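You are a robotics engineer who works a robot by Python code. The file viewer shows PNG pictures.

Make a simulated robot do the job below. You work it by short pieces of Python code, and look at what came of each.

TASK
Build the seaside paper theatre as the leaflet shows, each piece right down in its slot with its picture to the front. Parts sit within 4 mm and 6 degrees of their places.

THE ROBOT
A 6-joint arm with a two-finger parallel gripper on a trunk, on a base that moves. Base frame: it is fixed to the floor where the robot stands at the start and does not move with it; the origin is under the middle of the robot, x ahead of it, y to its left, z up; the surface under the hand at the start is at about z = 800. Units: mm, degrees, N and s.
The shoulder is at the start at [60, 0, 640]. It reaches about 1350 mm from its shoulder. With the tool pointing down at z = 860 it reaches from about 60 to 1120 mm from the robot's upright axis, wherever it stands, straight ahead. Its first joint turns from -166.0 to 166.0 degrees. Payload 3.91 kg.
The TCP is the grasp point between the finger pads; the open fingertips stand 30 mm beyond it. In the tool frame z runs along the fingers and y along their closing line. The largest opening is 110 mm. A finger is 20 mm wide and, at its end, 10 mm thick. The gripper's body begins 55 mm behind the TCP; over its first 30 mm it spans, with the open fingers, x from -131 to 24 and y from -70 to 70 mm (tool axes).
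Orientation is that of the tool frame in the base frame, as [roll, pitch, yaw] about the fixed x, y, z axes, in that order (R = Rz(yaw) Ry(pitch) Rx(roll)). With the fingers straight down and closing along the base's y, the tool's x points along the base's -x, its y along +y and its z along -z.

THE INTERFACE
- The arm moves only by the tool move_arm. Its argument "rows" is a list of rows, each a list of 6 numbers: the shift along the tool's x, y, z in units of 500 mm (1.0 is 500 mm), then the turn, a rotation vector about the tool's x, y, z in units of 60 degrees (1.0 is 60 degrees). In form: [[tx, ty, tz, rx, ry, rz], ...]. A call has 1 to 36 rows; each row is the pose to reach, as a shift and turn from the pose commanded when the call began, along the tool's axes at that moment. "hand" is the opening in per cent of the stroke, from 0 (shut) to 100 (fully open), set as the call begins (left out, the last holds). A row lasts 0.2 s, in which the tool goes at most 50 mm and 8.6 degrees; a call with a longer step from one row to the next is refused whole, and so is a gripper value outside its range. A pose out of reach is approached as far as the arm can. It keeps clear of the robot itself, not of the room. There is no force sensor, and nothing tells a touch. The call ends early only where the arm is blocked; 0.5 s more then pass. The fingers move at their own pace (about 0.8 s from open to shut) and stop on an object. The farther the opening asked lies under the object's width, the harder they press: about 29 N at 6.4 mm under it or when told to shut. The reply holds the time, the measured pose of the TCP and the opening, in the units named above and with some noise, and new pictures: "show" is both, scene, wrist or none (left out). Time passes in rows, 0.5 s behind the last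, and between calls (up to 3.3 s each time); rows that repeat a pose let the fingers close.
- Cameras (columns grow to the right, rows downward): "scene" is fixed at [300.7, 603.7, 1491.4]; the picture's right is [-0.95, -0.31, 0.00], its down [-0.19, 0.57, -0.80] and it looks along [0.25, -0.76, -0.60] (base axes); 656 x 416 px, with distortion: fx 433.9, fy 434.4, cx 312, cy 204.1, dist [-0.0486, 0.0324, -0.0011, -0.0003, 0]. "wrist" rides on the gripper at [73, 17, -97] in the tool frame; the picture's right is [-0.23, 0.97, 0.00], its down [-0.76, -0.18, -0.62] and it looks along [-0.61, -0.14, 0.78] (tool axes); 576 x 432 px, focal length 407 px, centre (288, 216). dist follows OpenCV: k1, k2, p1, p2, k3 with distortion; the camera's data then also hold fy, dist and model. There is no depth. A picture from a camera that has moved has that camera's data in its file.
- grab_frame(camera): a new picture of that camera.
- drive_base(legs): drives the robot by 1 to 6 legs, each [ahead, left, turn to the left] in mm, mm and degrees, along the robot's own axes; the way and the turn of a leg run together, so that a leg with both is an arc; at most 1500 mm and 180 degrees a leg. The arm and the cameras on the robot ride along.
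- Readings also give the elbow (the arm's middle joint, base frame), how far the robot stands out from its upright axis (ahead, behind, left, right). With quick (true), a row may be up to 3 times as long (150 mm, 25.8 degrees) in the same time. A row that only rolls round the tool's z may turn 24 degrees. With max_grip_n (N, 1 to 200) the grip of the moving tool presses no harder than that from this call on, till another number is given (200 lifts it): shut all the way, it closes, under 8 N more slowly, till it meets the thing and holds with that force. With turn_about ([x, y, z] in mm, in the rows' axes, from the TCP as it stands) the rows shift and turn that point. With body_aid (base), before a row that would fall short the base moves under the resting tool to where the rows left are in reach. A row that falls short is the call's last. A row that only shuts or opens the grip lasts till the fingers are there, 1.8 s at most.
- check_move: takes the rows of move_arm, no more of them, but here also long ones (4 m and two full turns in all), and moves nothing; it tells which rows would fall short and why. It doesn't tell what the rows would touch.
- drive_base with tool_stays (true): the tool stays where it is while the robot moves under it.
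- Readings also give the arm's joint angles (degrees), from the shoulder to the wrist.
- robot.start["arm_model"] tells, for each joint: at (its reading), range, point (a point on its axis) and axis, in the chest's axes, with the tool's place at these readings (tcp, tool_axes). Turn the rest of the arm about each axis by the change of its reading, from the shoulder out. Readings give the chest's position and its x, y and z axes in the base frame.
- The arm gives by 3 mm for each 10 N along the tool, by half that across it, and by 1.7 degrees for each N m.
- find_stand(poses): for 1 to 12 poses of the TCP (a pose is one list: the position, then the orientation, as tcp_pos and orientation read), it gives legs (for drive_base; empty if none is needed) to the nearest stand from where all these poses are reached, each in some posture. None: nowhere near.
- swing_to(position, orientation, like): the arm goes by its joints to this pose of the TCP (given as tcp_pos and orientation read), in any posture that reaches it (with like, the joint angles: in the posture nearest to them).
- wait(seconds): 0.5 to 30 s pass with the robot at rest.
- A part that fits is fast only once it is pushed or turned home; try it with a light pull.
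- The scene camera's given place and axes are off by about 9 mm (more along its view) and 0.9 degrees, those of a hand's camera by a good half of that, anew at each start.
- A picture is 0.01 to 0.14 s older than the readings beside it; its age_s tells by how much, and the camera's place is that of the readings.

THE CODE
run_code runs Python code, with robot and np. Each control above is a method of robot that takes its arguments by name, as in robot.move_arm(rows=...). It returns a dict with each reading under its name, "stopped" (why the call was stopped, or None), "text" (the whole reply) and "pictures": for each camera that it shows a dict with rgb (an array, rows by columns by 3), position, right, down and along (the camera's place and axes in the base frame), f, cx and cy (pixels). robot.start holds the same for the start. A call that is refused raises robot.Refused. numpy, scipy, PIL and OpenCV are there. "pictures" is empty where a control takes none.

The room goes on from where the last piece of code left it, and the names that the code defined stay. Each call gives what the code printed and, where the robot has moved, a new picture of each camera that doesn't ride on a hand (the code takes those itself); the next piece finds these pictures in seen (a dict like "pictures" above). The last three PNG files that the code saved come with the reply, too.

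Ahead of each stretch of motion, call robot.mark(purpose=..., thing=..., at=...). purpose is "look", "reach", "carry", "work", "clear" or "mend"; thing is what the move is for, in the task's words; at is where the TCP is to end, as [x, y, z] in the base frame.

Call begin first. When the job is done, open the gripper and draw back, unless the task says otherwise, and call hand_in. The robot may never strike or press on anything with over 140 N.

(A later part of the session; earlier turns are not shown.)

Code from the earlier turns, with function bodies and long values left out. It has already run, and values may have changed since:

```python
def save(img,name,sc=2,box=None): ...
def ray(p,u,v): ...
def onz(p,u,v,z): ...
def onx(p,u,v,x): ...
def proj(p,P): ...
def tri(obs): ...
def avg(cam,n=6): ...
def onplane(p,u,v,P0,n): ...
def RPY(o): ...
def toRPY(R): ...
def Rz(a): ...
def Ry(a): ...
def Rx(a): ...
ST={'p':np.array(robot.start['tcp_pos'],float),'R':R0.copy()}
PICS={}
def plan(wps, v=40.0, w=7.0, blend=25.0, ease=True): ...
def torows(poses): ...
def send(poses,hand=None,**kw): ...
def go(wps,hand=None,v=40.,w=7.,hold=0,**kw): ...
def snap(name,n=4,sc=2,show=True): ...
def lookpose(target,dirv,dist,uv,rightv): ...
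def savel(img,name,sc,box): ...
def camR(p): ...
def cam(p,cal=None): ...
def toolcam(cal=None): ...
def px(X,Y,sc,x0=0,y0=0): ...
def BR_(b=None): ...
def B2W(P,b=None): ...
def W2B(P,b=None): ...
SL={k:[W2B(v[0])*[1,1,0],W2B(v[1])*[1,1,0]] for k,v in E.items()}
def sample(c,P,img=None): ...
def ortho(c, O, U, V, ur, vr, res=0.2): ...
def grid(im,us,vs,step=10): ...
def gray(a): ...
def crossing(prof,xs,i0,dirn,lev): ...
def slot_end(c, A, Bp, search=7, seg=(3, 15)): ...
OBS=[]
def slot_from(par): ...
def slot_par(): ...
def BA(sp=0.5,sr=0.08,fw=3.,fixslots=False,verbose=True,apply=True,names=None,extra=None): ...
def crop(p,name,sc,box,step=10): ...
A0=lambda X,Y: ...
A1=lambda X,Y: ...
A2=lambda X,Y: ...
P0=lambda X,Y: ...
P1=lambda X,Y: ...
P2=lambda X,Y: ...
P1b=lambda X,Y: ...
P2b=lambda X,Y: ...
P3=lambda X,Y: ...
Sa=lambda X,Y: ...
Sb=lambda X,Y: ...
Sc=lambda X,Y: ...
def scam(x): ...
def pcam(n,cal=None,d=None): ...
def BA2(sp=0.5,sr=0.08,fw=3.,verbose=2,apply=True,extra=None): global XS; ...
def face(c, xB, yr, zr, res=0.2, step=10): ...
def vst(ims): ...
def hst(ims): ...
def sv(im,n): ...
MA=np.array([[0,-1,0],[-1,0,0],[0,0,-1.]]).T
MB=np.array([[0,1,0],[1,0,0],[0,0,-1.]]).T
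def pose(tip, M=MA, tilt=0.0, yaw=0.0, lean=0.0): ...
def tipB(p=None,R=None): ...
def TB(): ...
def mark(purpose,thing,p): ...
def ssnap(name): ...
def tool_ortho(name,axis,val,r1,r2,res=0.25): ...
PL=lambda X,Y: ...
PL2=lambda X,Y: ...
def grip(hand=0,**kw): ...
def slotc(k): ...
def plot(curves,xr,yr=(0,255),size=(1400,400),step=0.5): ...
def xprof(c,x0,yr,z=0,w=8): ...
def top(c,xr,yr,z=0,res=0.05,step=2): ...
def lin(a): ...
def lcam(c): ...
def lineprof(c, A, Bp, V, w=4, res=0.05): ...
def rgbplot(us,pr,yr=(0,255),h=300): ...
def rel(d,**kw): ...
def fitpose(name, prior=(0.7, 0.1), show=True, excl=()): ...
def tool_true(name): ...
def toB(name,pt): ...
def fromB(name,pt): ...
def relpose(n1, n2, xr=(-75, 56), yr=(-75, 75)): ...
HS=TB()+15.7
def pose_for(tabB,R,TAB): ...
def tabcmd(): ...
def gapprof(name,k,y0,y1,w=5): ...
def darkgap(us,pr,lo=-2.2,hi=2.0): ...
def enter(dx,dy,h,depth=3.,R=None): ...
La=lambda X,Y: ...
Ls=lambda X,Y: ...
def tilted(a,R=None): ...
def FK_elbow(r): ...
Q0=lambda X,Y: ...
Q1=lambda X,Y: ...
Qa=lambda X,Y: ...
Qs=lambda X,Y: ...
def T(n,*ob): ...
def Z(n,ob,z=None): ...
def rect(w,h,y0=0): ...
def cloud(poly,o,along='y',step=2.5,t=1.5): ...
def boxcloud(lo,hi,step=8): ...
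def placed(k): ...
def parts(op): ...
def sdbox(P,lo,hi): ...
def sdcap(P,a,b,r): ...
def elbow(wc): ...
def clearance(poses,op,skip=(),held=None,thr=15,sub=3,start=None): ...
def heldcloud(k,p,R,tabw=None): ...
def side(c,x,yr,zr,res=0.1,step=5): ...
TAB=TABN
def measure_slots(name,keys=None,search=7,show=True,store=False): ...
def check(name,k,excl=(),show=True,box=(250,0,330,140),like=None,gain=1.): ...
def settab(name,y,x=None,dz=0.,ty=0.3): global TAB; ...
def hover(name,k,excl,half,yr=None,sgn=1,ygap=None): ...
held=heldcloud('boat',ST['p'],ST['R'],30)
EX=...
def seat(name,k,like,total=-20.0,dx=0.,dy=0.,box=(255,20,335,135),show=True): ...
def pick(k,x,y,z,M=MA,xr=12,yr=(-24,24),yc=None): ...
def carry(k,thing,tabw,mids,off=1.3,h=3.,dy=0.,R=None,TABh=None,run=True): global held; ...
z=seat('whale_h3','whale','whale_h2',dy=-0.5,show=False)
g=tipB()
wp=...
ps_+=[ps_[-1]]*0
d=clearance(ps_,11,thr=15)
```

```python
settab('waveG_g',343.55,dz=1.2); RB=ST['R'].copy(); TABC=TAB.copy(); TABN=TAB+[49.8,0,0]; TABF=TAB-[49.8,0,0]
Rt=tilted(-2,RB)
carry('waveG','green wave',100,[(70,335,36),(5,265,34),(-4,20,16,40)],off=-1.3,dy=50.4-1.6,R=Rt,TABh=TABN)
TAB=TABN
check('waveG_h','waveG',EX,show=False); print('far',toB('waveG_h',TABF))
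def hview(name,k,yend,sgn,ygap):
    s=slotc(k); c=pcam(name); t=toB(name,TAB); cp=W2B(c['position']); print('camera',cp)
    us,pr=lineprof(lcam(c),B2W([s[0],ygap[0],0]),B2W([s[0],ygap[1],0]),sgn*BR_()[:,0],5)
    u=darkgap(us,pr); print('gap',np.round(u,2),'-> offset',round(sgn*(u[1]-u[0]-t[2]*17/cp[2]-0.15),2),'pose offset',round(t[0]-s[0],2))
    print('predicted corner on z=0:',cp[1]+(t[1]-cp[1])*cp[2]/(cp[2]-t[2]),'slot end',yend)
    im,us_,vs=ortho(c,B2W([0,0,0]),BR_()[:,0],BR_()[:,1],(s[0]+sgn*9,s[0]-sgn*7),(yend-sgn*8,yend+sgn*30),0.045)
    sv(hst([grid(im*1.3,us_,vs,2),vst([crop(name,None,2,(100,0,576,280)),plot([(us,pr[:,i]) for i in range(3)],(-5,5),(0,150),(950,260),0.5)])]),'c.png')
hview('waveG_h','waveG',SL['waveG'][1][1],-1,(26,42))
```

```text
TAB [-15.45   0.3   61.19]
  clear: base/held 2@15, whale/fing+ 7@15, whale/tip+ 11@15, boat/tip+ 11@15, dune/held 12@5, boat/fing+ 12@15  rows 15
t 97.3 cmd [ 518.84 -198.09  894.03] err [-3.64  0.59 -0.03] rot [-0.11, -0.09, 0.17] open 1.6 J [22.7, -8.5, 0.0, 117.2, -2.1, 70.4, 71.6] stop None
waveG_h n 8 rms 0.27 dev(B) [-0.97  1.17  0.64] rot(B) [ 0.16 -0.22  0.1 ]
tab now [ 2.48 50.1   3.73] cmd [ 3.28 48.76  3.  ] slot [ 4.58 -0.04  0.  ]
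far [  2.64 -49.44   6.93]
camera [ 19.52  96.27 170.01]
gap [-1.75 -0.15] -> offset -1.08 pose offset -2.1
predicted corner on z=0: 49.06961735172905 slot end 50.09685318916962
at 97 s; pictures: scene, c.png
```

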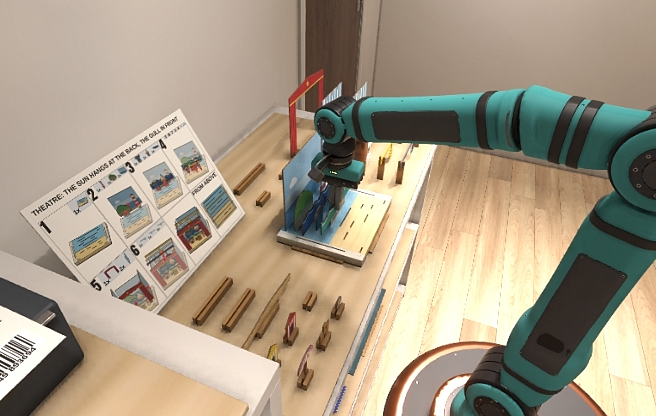

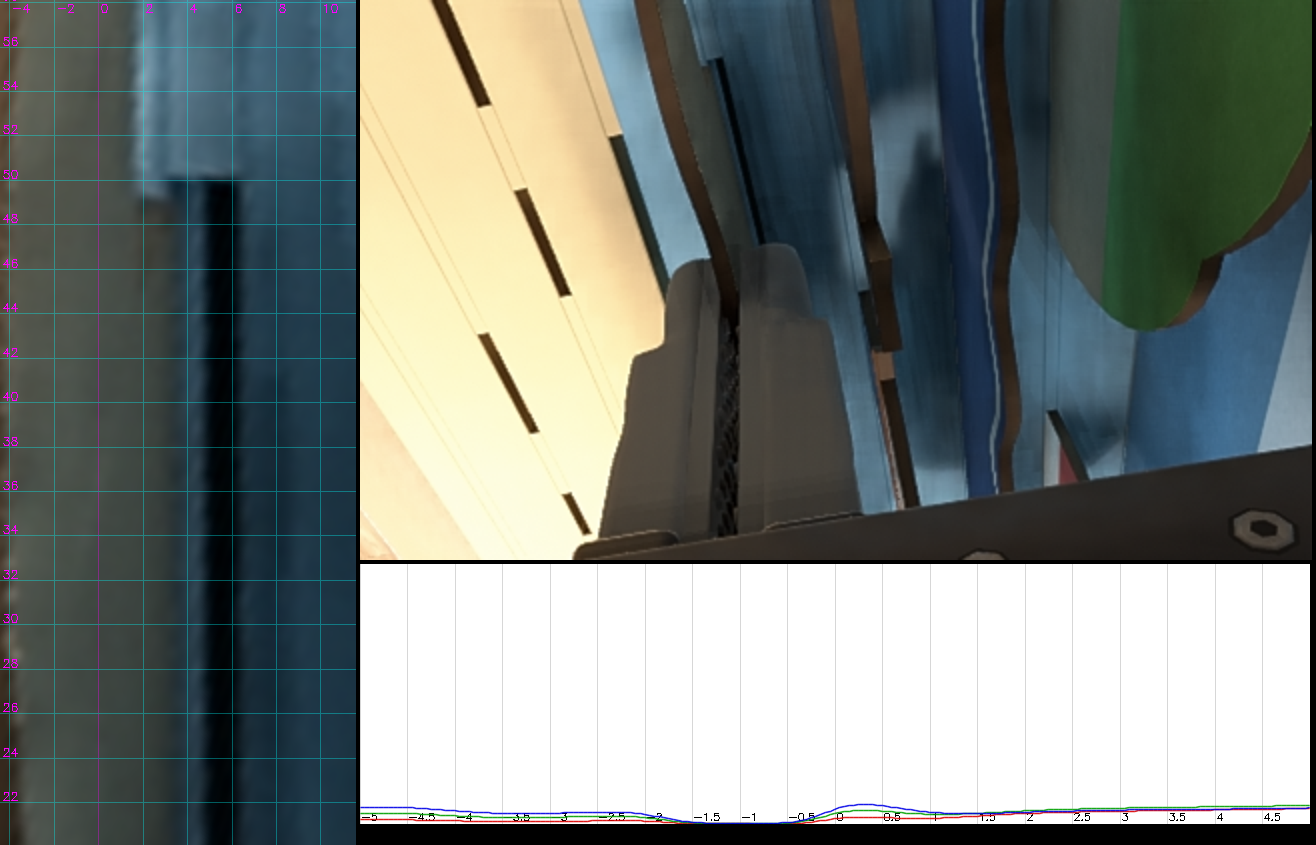

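```python
enter(2.25,-1.2,3.7,depth=2.2)
check('waveG_h2','waveG',EX,like='waveG_h',box=(255,0,335,135),gain=1.6); print('far',toB('waveG_h2',TABF))
```

```text
t 98.3 cmd [ 521.   -199.44  888.13] err [-3.1  -0.56  2.77] rot [-0.09, 0.21, 0.16] open 1.6 J [22.7, -8.0, 0.0, 117.2, -2.1, 70.1, 71.5] stop None
waveG_h2 n 8 rms 0.30 dev(B) [-0.29  0.85  2.55] rot(B) [ 0.18 -0.15  0.16]
tab now [ 5.31 48.61 -0.24] cmd [ 5.53 47.56 -2.9 ] slot [ 4.58 -0.04  0.  ]
far [  5.58 -50.94   2.92]
at 98 s; pictures: scene, a.png
```

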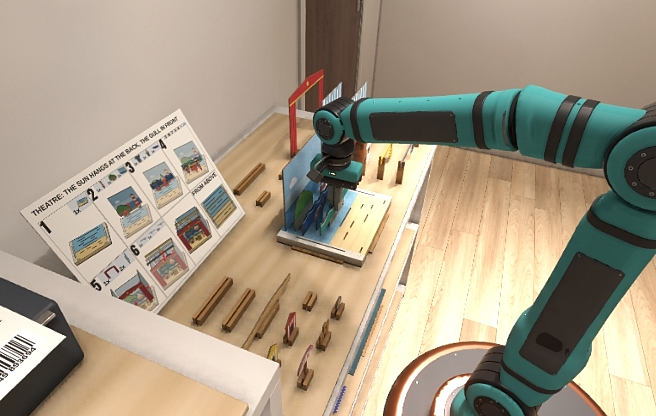

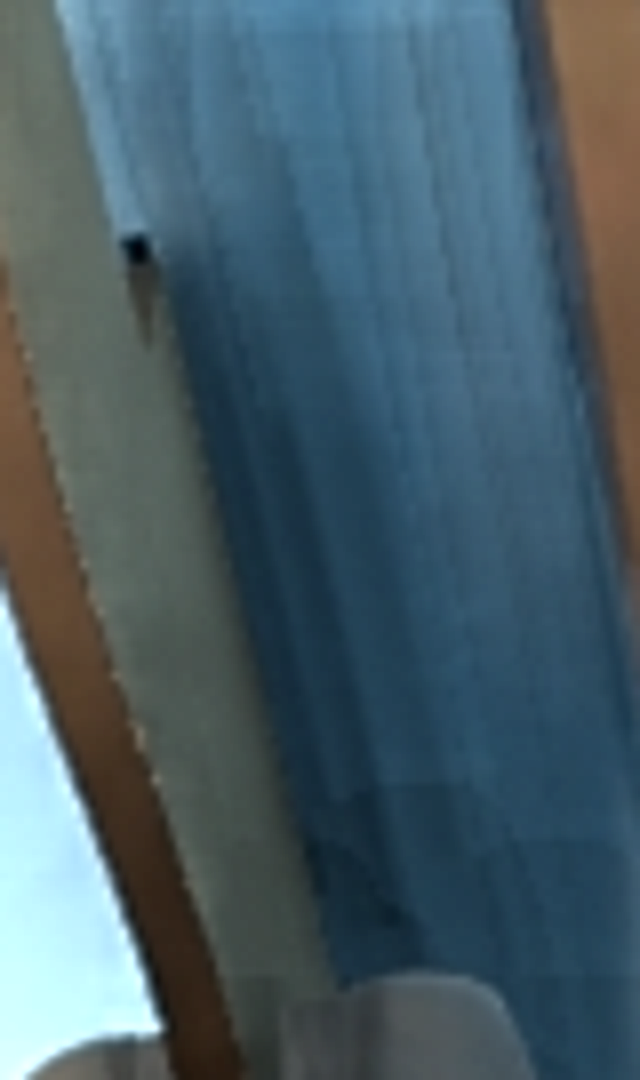

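```python
t=tabcmd(); mark('mend','green wave',ST['p'])
send([pose_for(t+[-0.2,0,1.8],Rt,TAB),pose_for(t+[-0.75,0,2.0],Rt,TAB),pose_for(t+[-0.8,0,1.2],Rt,TAB),pose_for(t+[-0.8,0,0],Rt,TAB)])
check('waveG_h3','waveG',EX,like='waveG_h',box=(255,0,335,135),gain=1.6); print('far',toB('waveG_h3',TABF))
```

```text
t 99.3 cmd [ 520.21 -199.39  888.13] err [-2.61 -0.61  2.37] rot [-0.29, 0.12, 0.16] open 1.6 J [22.7, -8.0, 0.0, 117.3, -2.2, 70.0, 71.6] stop None
waveG_h3 n 8 rms 0.25 dev(B) [0.27 0.58 1.89] rot(B) [ 0.16 -0.14  0.11]
tab now [ 5.09 48.31 -0.92] cmd [ 4.73 47.56 -2.9 ] slot [ 4.58 -0.04  0.  ]
far [  5.27 -51.24   2.29]
at 99 s; pictures: scene, a.png
```

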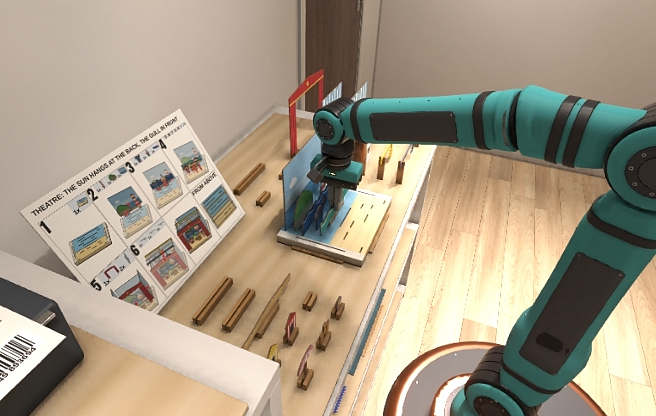

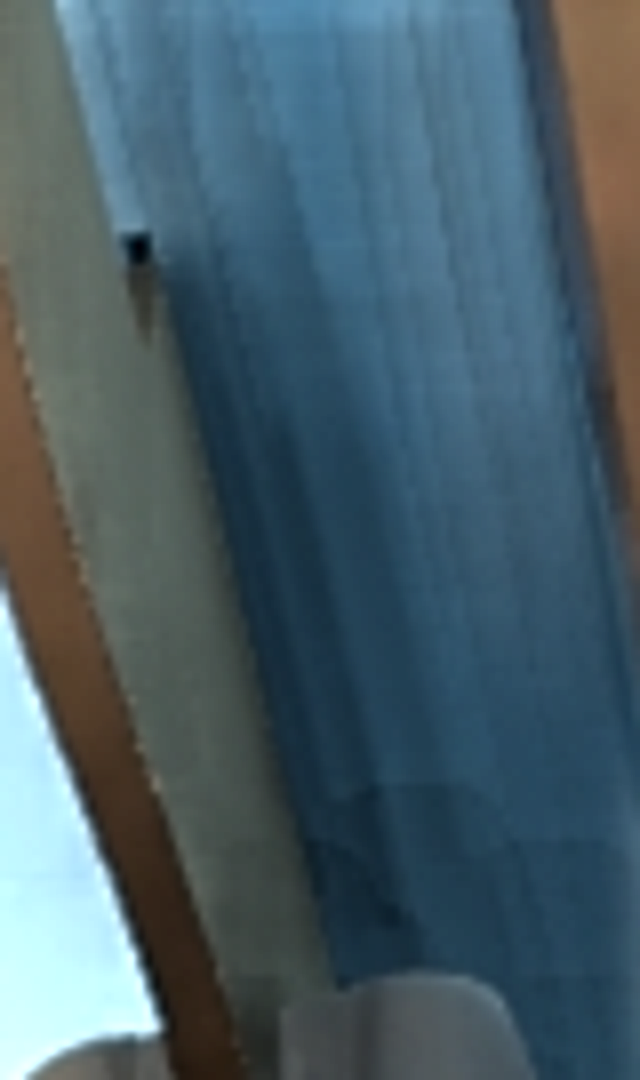

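```python
def zoomslot(name,k,yend,sgn,gain=2.2,dx=(7,7),ly=14,res=0.025):
    s=slotc(k); c=pcam(name)
    im,us_,vs=ortho(c,B2W([0,0,0]),BR_()[:,0],BR_()[:,1],(s[0]+sgn*dx[0],s[0]-sgn*dx[1]),(yend-sgn*6,yend+sgn*ly),res)
    return grid(im*gain,us_,vs,1)
sv(hst([zoomslot(n,'waveG',50.1,-1,dx=(5,5)) for n in ('waveG_h','waveG_h2','waveG_h3')]),'c.png')
for n in ('waveG_h','waveG_h2','waveG_h3'): print(n,[(o[1],o[2]) for o in OBS if o[0]==n])
```

```text
waveG_h [('ball', 0), ('ball', 1), ('castle', 0), ('castle', 1), ('hutY', 0), ('hutY', 1), ('hutR', 0), ('dune', 1)]
waveG_h2 [('ball', 0), ('ball', 1), ('castle', 0), ('castle', 1), ('hutY', 0), ('hutY', 1), ('hutR', 0), ('dune', 1)]
waveG_h3 [('ball', 0), ('ball', 1), ('castle', 0), ('castle', 1), ('hutY', 0), ('hutY', 1), ('hutR', 0), ('dune', 1)]
at 99 s; pictures: c.png
```

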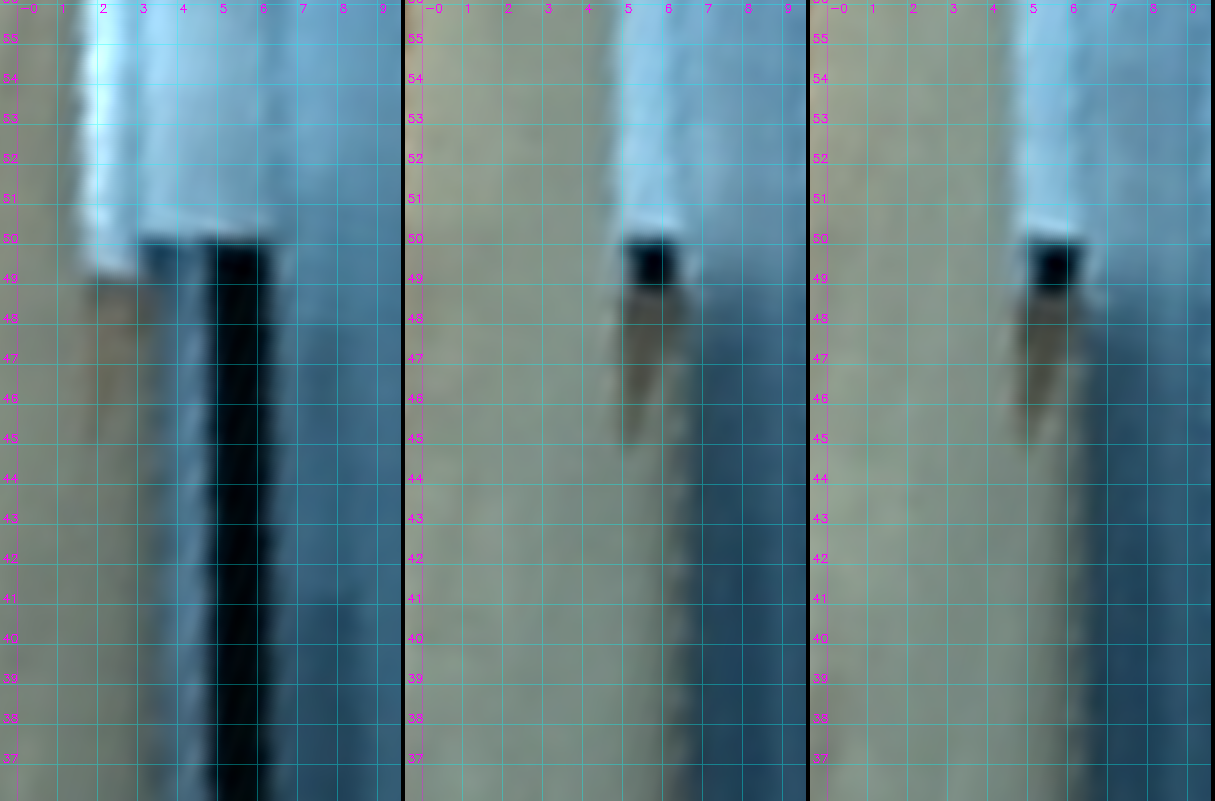

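```python
t=tabcmd()
send([pose_for(t+[-0.2,0,2.6],Rt,TAB),pose_for(t+[-0.5,0.2,3.0],Rt,TAB),pose_for(t+[-0.5,0.2,2.4],Rt,TAB),pose_for(t+[-0.5,0.2,1.2],Rt,TAB),pose_for(t+[-0.5,0.2,-0.3],Rt,TAB)])
check('waveG_h4','waveG',EX,like='waveG_h',show=False); print('far',toB('waveG_h4',TABF))
sv(hst([zoomslot(n,'waveG',50.1,-1,dx=(5,5)) for n in ('waveG_h3','waveG_h4')]),'c.png')
```

```text
t 100.6 cmd [ 519.72 -199.15  887.83] err [-2.42  0.55  1.37] rot [-0.21, -0.09, 0.07] open 1.6 J [22.7, -8.2, 0.0, 117.5, -2.0, 69.6, 71.7] stop None
waveG_h4 n 7 rms 0.30 dev(B) [0.18 1.05 0.76] rot(B) [ 0.25 -0.17  0.02]
tab now [ 4.59 49.08 -2.29] cmd [ 4.23 47.76 -3.2 ] slot [ 4.58 -0.04  0.  ]
far [  4.6  -50.47   0.75]
at 101 s; pictures: scene, c.png
```

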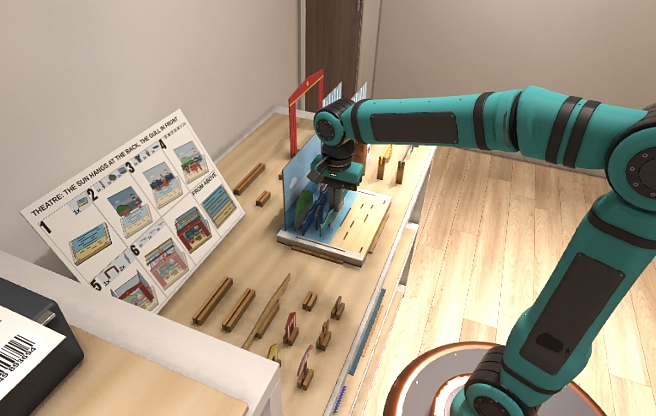

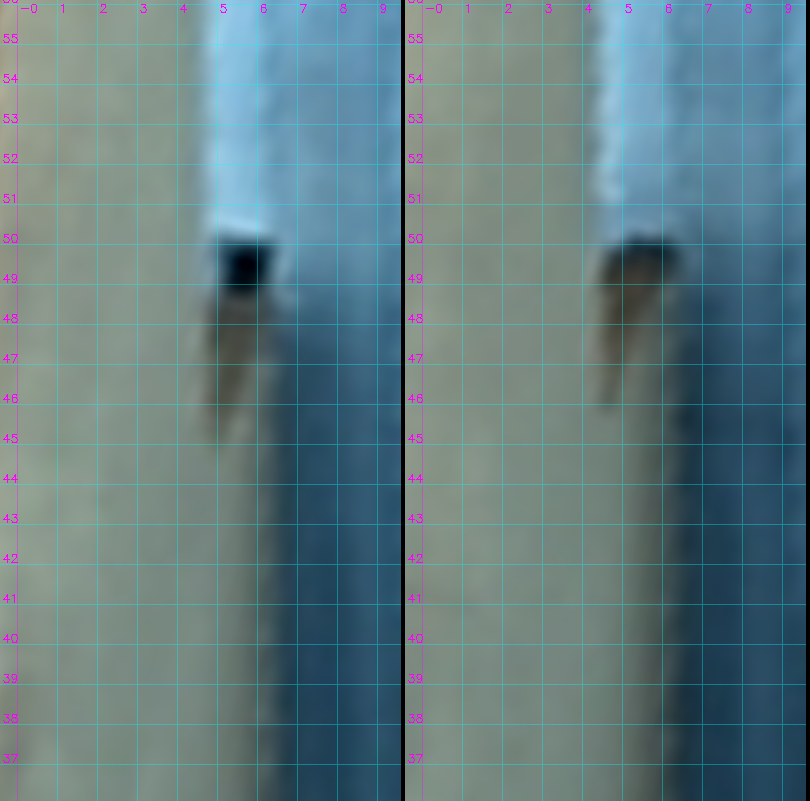

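```python
t=tabcmd(); mark('carry','green wave',pose_for([4.6,50,-17.5],RB,TAB)[0])
send([pose_for(t+[0,1.2,0.1],Rt,TAB),pose_for(t+[0,1.5,0.1],tilted(-1.8,RB),TAB),pose_for(t+[0,1.5,-0.1],tilted(-1.1,RB),TAB),pose_for(t+[0,1.3,-0.8],tilted(-0.4,RB),TAB),pose_for(t+[0,1.0,-2.2],RB,TAB)])
check('waveG_h5','waveG',EX,like='waveG_h',show=False); print('far',toB('waveG_h5',TABF))
```

```text
t 102.4 cmd [ 519.64 -200.31  884.46] err [-1.84 -1.49  0.94] rot [0.0, 0.0, 0.06] open 1.6 J [23.7, -7.7, 0.0, 117.5, 0.0, 70.1, 70.0] stop None
waveG_h5 n 6 rms 0.17 dev(B) [ 0.18 -0.01 -0.55] rot(B) [ 0.26  0.06 -0.02]
tab now [ 4.36 49.03 -5.79] cmd [ 4.23 48.76 -5.4 ] slot [ 4.58 -0.04  0.  ]
far [  4.33 -50.57  -6.24]
at 102 s; pictures: scene
```

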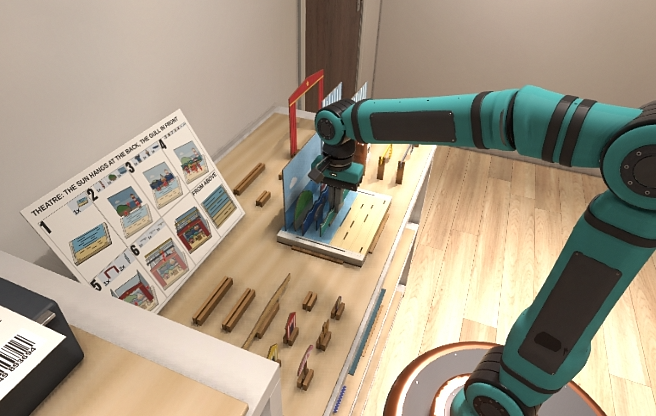

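```python
def slip(n1,n2,box=(255,0,315,125)):
    a=gray(PICS[n1]['rgb'])[box[1]:box[3],box[0]:box[2]]; b=gray(PICS[n2]['rgb'])[box[1]:box[3],box[0]:box[2]]
    return hst([crop(n1,None,6,box),crop(n2,None,6,box)])
z=seat('waveG_h6','waveG','waveG_h5',dy=0.4,show=False); print('far',toB('waveG_h6',TABF))
c=ssnap('waveG_h6'); sv(hst([slip('waveG_g','waveG_h6')*1.3,crop(c,None,7,(270,150,380,257))]),'a.png')
assert z<-16
placed('waveG'); EX.append('waveG'); g=tipB()
def leave(thing,nxt,k2,wp,gz,op=8,op2=18,n1=3,M=MB,xr=13,yr=(-28,28),yc=None,ztop=None):
    ps_=plan(wp,w=8.3); d=clearance(ps_[:n1],op*1.1,thr=12); d2=clearance(ps_[n1:],op2*1.1,thr=12,start=ps_[n1-1])
    txt=robot.check_move(rows=torows(ps_))['text']; print(txt)
    assert min(d,d2)>0.8 and 'every row' in txt
    mark('clear',thing,wp[0][0]); grip(op)
    p,R=ps_[-1]; t=tipB(p,R)
    send(ps_[:n1]); mark('reach',nxt,pose([t[0],t[1],gz],M)[0]); send(ps_[n1:],hand=op2)
    snap(k2+'_a',n=5,show=False); c=pcam(k2+'_a'); sg=1 if M is MA else -1; yc=t[1] if yc is None else yc; x=round(t[0])
    sv(hst([top(c,(x+sg*xr,x-sg*xr),(yc+sg*yr[0],yc+sg*yr[1]),HS,0.06),top(c,(x+sg*xr,x-sg*xr),(t[1]+sg*yr[0],t[1]+sg*yr[1]),t[2]-12 if ztop is None else ztop,0.06),crop(k2+'_a',None,3,(180,0,400,290))]),'c.png'); print(tipB())
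leave('green wave','dune','dune',[(*pose([g[0],g[1],48],MB),22),pose([-2,60,82],MB),pose([14,330,62],MB),(*pose([20.2,354,31],MB),20)],1.5,yc=368)
```

```text
t 103.4 cmd [ 519.67 -199.91  870.26] err [-2.27 -0.19  2.84] rot [0.0, 0.0, 0.06] open 1.6 J [23.6, -7.4, 0.0, 118.5, -0.1, 68.7, 70.1] stop None
waveG_h6 n 6 rms 0.35 dev(B) [0.25 0.5  2.63] rot(B) [ 0.13 -0.16  0.02]
tab now [  4.64  49.79 -16.9 ] cmd [  4.23  49.16 -19.61] slot [ 4.58 -0.04  0.  ]
far [  4.67 -49.81 -17.12]
  clear: waveG/tip+ 2@1, waveG/fing+ 2@1, whale/fing+ 3@1, boat/fing+ 3@1, waveG/fing- 4@1, waveG/tip- 4@2, whale/carr+ 5@1, whale/tip+ 7@2, boat/tip+ 7@2  rows 3
  clear: whale/tip+ 4@1  rows 11
every row is in reach
t 103.9 cmd [ 519.67 -199.91  870.26] err [-2.27 -0.39  0.34] rot [0.0, 0.0, 0.06] open 9.7 J [23.6, -7.4, 0.0, 118.7, -0.1, 68.4, 70.1] stop None
t 105.1 cmd [ 518.68 -184.67  918.06] err [-3.18 -0.03  0.64] rot [-0.1, 0.01, 0.06] open 9.7 J [22.0, -9.3, 0.0, 115.3, -0.2, 73.8, 71.8] stop None
t 107.8 cmd [558.17 137.48 889.67] err [-2.67 -0.88 -0.97] rot [-0.09, 0.11, 0.06] open 19.7 J [-15.5, -6.4, 0.0, 115.7, -0.2, 70.7, 109.3] stop None
[ 20.2 354.   31. ]
at 108 s; pictures: scene, a.png, c.png
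```

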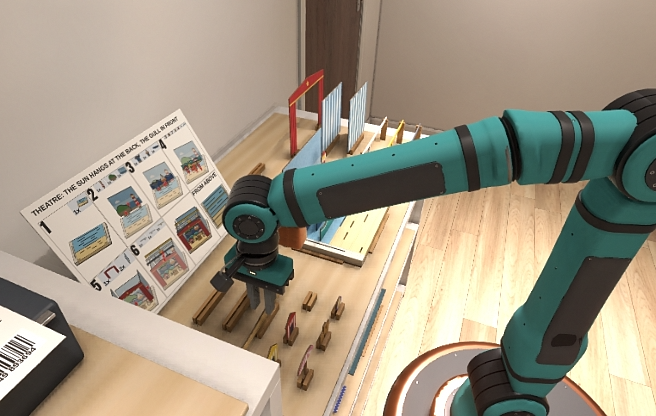

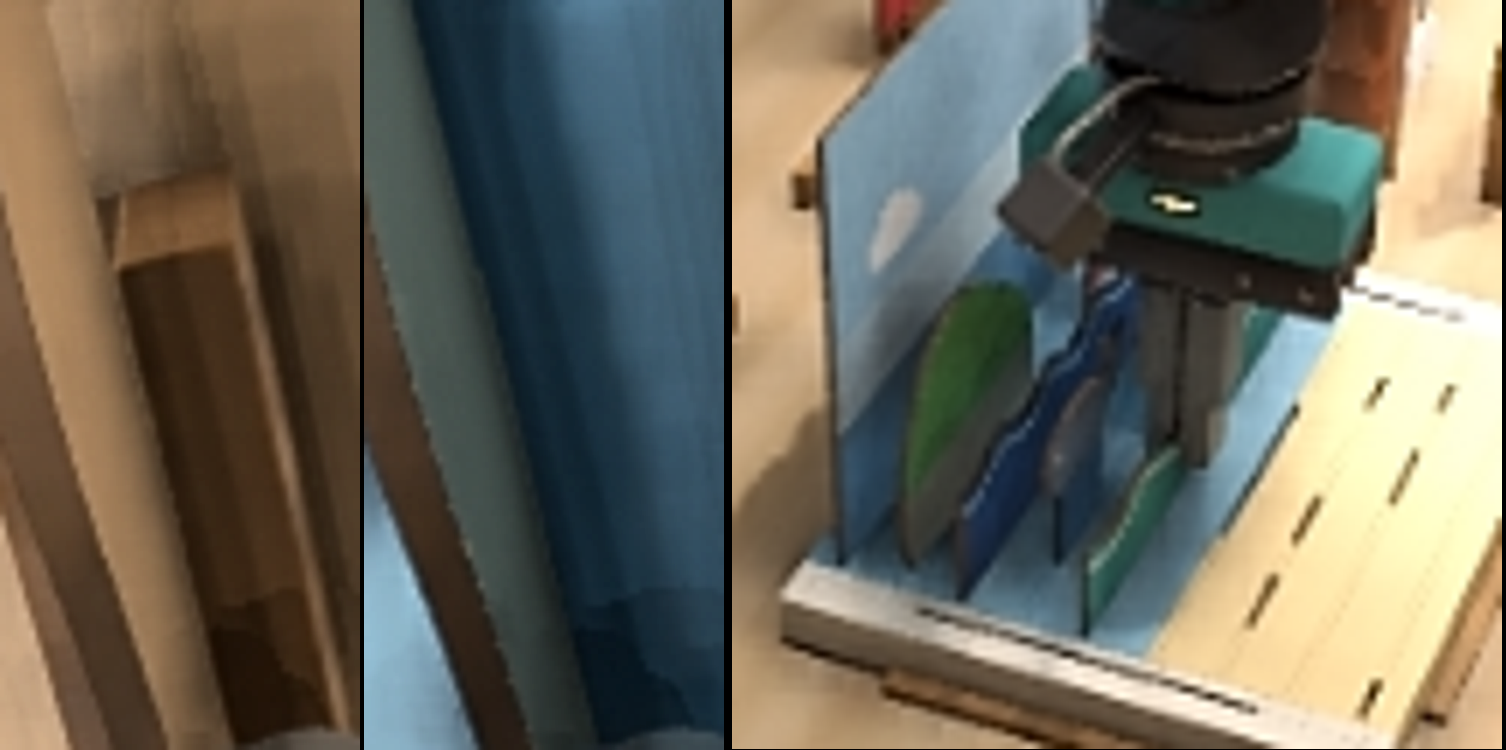

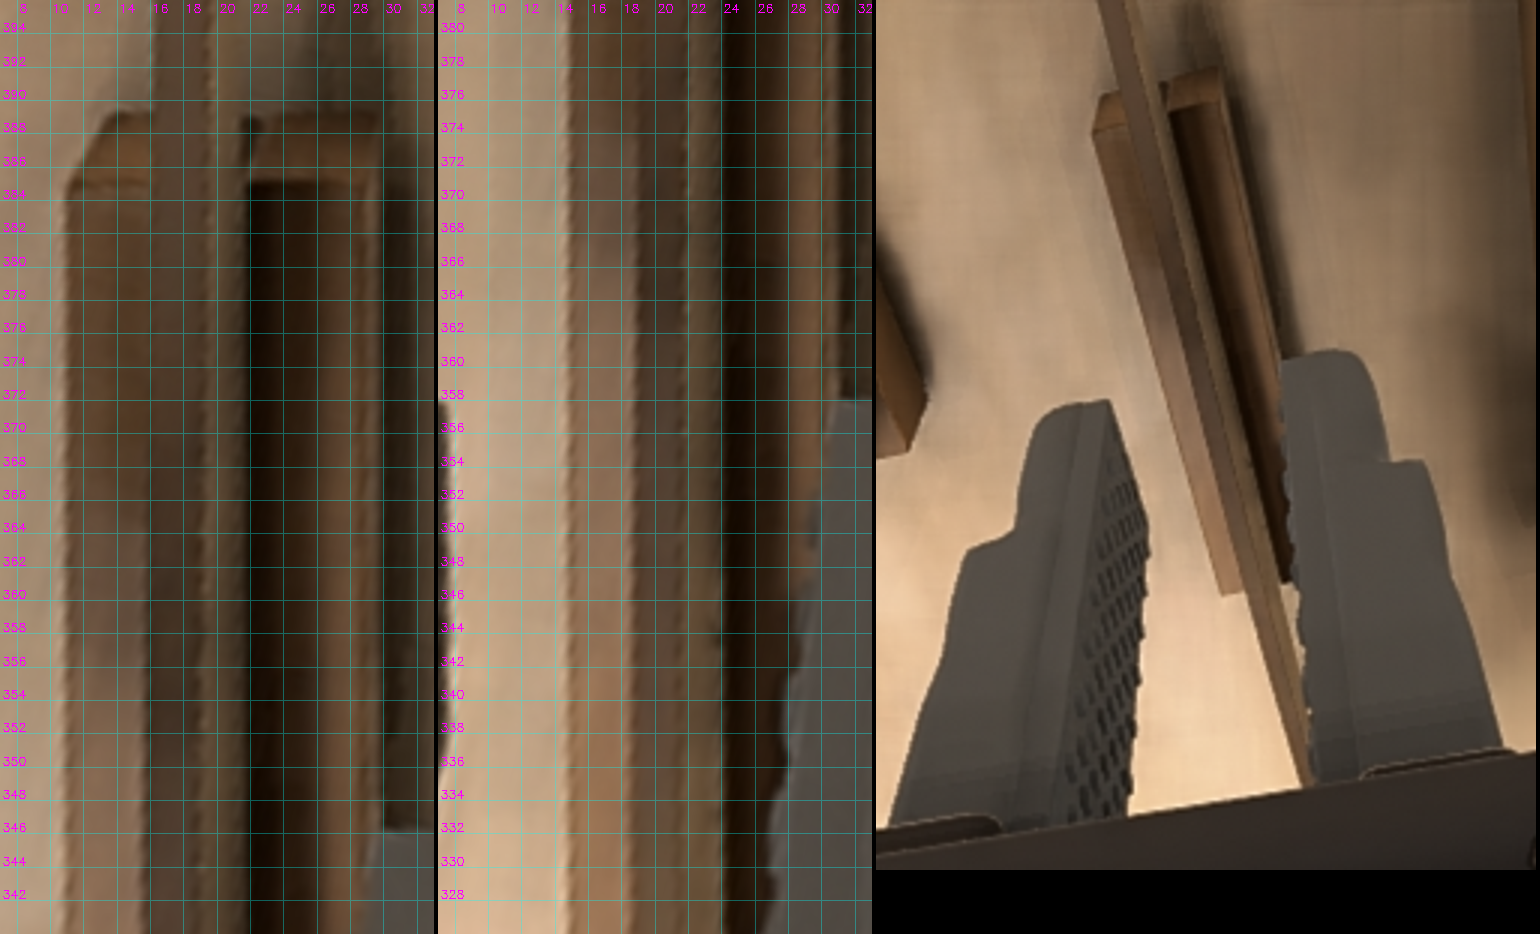

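```python
pick('dune',19.8,355,3,MB,yc=375,yr=(-20,28))
```

```text
clear: all > 12  rows 3
t 108.9 cmd [557.84 138.5  861.67] err [-1.24  0.6   0.03] rot [-0.09, 0.11, 0.06] open 19.7 J [-15.8, -5.4, 0.0, 117.8, -0.2, 67.6, 109.6] stop None
t 109.5 cmd [557.84 138.5  861.67] err [-2.14 -0.1   0.53] rot [-0.18, 0.31, -0.04] open 1.7 J [-15.8, -5.4, 0.0, 117.8, -0.2, 67.7, 109.6] stop None
[ 19.8 355.    3. ]
at 110 s; pictures: scene, c.png
```

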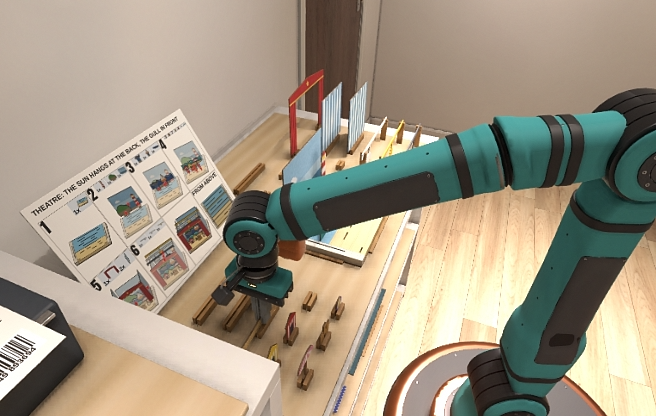

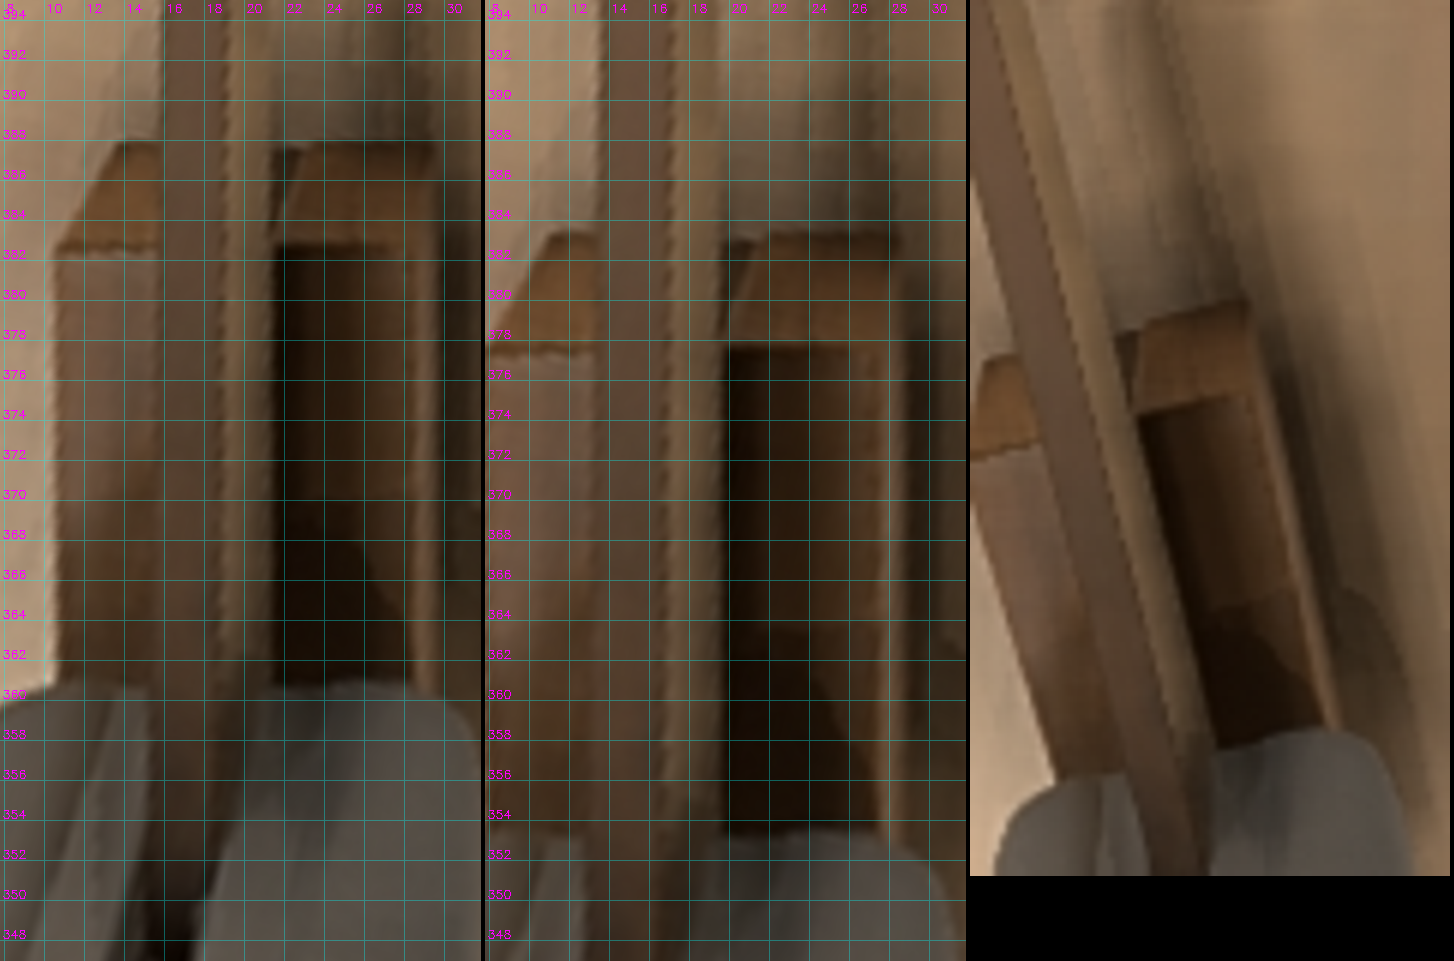

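```python
def carry(k,thing,tabw,mids,off=1.3,h=3.,dy=0.,R=None,TABh=None,run=True,hold=1):
    global held
    R0_=ST['R'].copy(); R=R0_ if R is None else R; s=slotc(k); t=tabcmd(); Th=TAB if TABh is None else TABh
    held=heldcloud(k,ST['p'],ST['R'],tabw)
    wp=[(*pose_for(t+[0,0,23],R0_,TAB),18)]+[(*pose_for(m[:3],R0_ if i==0 else R,TAB),*(m[3:4])) for i,m in enumerate(mids)]
    wp.append((*pose_for([s[0]+off,s[1]+dy,h+5],R,Th),14)); wp.append((*pose_for([s[0]+off,s[1]+dy,h],R,Th),2.5))
    ps_=plan(wp); d=clearance(ps_,3,skip=(k,'table'),held=held,thr=15)
    assert d>1
    if run: mark('carry',thing,pose_for([s[0],s[1],-17.5],R0_,TAB)[0]); send(ps_)
settab('dune_g',343.25,dz=0.3); RB=ST['R'].copy(); TABC=TAB.copy(); TABN=TAB+[39.8,0,0]; TABF=TAB-[39.8,0,0]
Rt=tilted(-2.5,RB)
carry('dune','dune',80,[(12,325,20),(-20,190,24),(-21,20,14,40)],off=-1.0,dy=40.3-1.6,R=Rt,TABh=TABN)
TAB=TABN
check('dune_h','dune',EX,show=False); print('far',toB('dune_h',TABF))
hview('dune_h','dune',SL['dune'][1][1],-1,(20,34))
```

```text
TAB [-11.75   0.3   54.09]
  clear: base/held 3@15, waveG/tip+ 12@14, waveG/fing+ 14@15  rows 15
t 112.9 cmd [ 495.02 -200.18  886.94] err [-2.02  0.38  1.26] rot [-0.01, -0.1, 0.17] open 1.7 J [23.9, -10.3, 0.0, 119.6, -2.5, 69.7, 70.6] stop None
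dune_h n 4 rms 0.16 dev(B) [-0.03  0.25 -0.59] rot(B) [-0.04  0.03  0.08]
tab now [-20.44  38.8    2.39] cmd [-20.35  38.59   3.  ] slot [-19.35  -0.11   0.  ]
far [-20.32 -40.72   5.93]
camera [ -2.7   92.97 160.66]
gap [-1.74 -0.12] -> offset -1.21 pose offset -1.09
predicted corner on z=0: 37.983768464353545 slot end 39.91064288062601
at 113 s; pictures: scene, c.png
```

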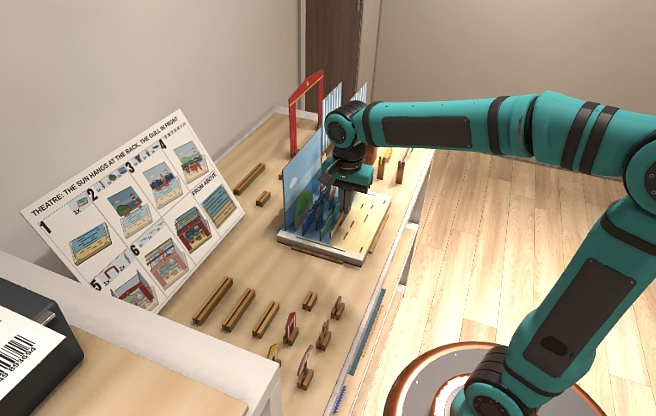

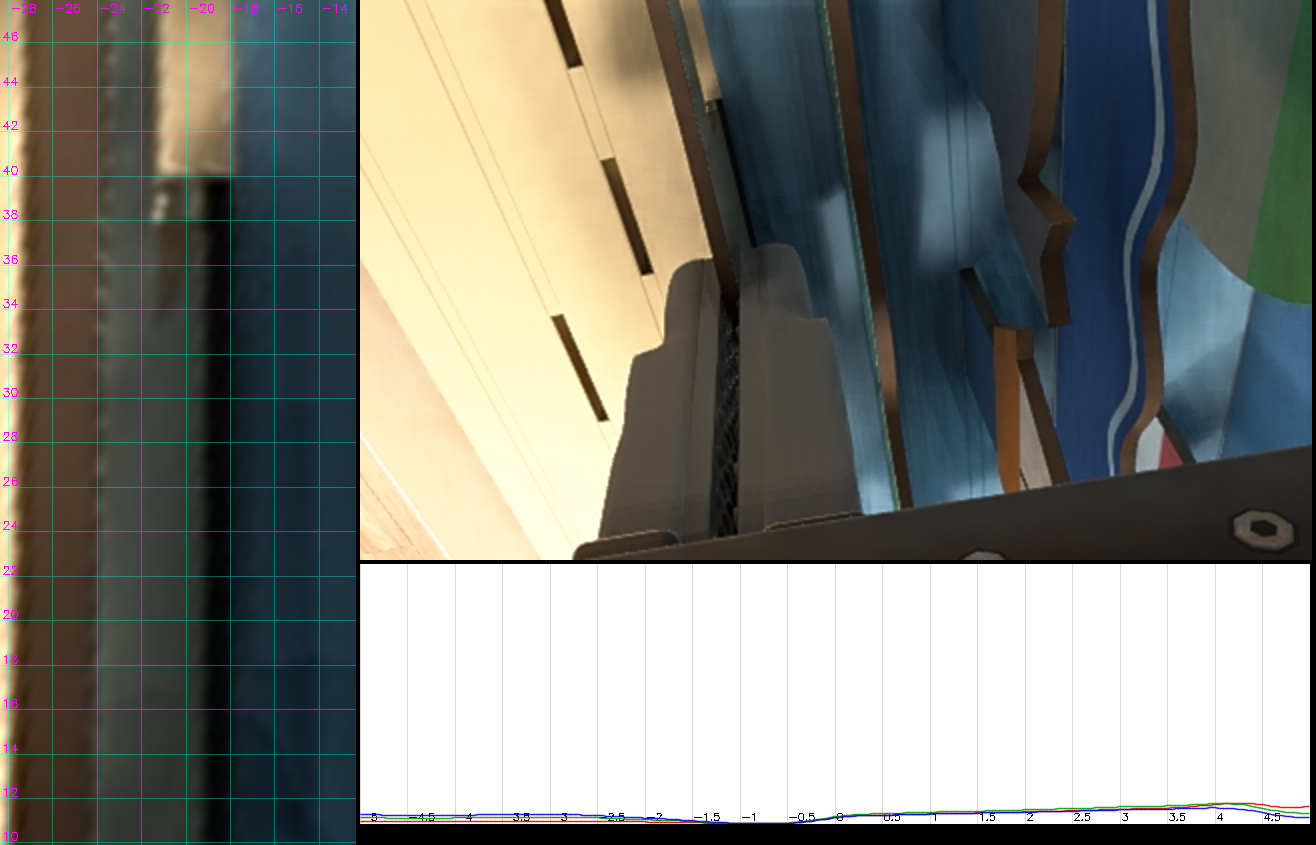

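```python
enter(1.0,0,2.4,depth=2.3)
check('dune_h2','dune',EX,like='dune_h',show=False); print('far',toB('dune_h2',TABF))
sv(hst([zoomslot(n,'dune',40.0,-1,dx=(5,5),gain=1.8) for n in ('dune_h','dune_h2')]),'c.png')
```

```text
t 114.5 cmd [ 496.02 -200.24  882.24] err [-2.32 -0.46 -0.34] rot [-0.01, -0.1, 0.17] open 1.7 J [23.9, -10.1, 0.0, 120.0, -2.5, 69.1, 70.6] stop None
dune_h2 n 4 rms 0.14 dev(B) [-0.34  0.06 -1.28] rot(B) [-0.02  0.05  0.09]
tab now [-19.77  38.63  -2.99] cmd [-19.35  38.59  -1.7 ] slot [-19.35  -0.11   0.  ]
far [-19.64 -40.89   0.51]
at 114 s; pictures: scene, c.png
```

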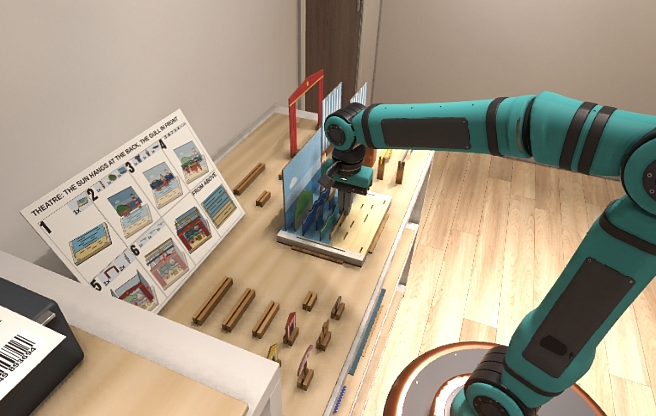

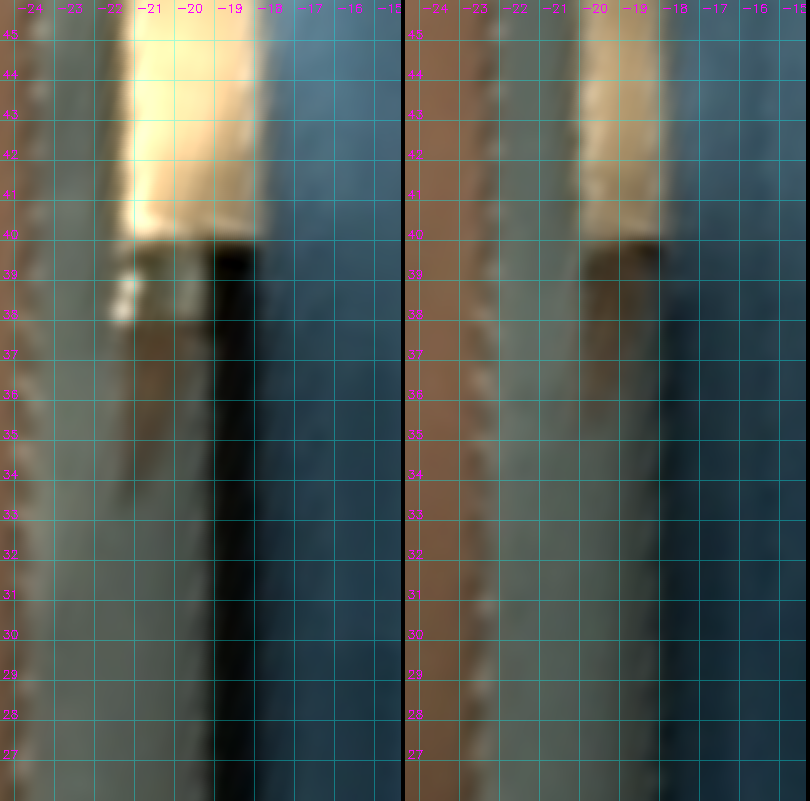

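```python
t=tabcmd()
send([pose_for(t+[0.1,1.5,0.2],Rt,TAB),pose_for(t+[0.15,2.0,0.2],tilted(-2.3,RB),TAB),pose_for(t+[0.15,2.0,0],tilted(-1.4,RB),TAB),pose_for(t+[0.15,1.8,-0.7],tilted(-0.5,RB),TAB),pose_for(t+[0.15,1.5,-2.2],RB,TAB)])
check('dune_h3','dune',EX,like='dune_h2',show=False); print('far',toB('dune_h3',TABF))
sv(slip('dune_g','dune_h3')*1.4,'a.png')
```

```text
t 115.9 cmd [ 496.11 -201.14  878.86] err [-1.61 -0.96  0.24] rot [-0.49, 0.13, 0.36] open 1.7 J [24.8, -9.6, 0.0, 119.8, -0.5, 69.6, 68.9] stop None
dune_h3 n 4 rms 0.21 dev(B) [-0.09 -0.57 -0.11] rot(B) [-0.08  0.04  0.17]
tab now [-19.41  39.44  -4.05] cmd [-19.2   40.09  -3.9 ] slot [-19.35  -0.11   0.  ]
far [-19.17 -40.16  -3.94]
at 116 s; pictures: scene, a.png
```

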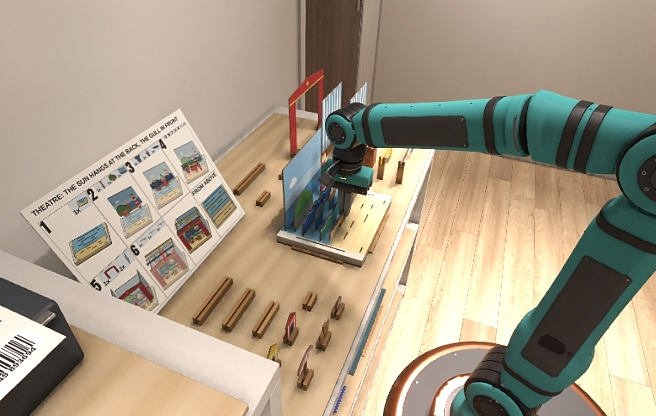

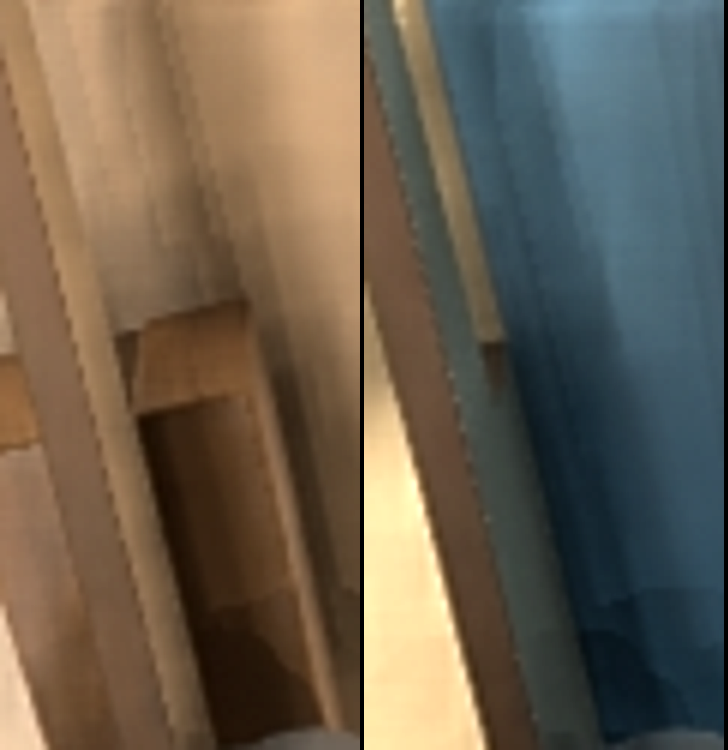

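```python
z=seat('dune_h4','dune','dune_h3',dy=-0.3,total=-19.7,show=False); print('far',toB('dune_h4',TABF))
c=ssnap('dune_h4'); sv(hst([slip('dune_g','dune_h4')*1.3,crop(c,None,7,(270,150,380,257))]),'a.png')
assert z<-16
placed('dune'); EX.append('dune'); g=tipB()
leave('dune','red hut','hutR',[(*pose([g[0],g[1],34],MB),20),pose([-24,70,70],MB),pose([-39,335,82],MB),(*pose([-40,360,64],MB),14)],22,op=9,ztop=50)
```

```text
t 116.9 cmd [ 496.09 -201.44  863.22] err [-1.59 -1.66  2.38] rot [-0.29, 0.12, 0.16] open 1.7 J [24.9, -9.2, 0.0, 121.0, -0.3, 68.1, 68.8] stop None
dune_h4 n 4 rms 0.34 dev(B) [-0.35 -0.83  0.74] rot(B) [-0.12  0.07  0.1 ]
tab now [-19.67  38.85 -18.86] cmd [-19.2   39.79 -19.55] slot [-19.35  -0.11   0.  ]
far [-19.53 -40.75 -18.69]
  clear: dune/tip+ 3@1, dune/tip- 4@1, waveG/fing+ 4@1, base/tip+ 6@1, base/tip- 6@1, dune/fing+ 6@1, dune/fing- 6@1, waveG/tip+ 8@2, boat/body 9@1  rows 3
  clear: all > 12  rows 11
every row is in reach
t 117.7 cmd [ 496.09 -201.44  863.22] err [-1.49 -0.06  0.38] rot [-0.29, 0.22, 0.16] open 9.7 J [24.8, -9.1, 0.0, 121.1, -0.2, 67.9, 68.8] stop None
t 118.8 cmd [ 495.82 -177.83  907.22] err [-2.32  1.13  0.58] rot [-0.39, 0.23, 0.16] open 9.7 J [22.1, -11.4, 0.0, 118.4, -0.4, 73.0, 71.6] stop None
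t 121.4 cmd [498.5  147.42 922.67] err [-1.7  -1.02 -0.17] rot [-0.4, 0.03, 0.16] open 19.6 J [-18.8, -12.4, 0.0, 117.7, -0.3, 74.7, 112.5] stop None
[-40. 360.  64.]
at 121 s; pictures: scene, a.png, c.png
```

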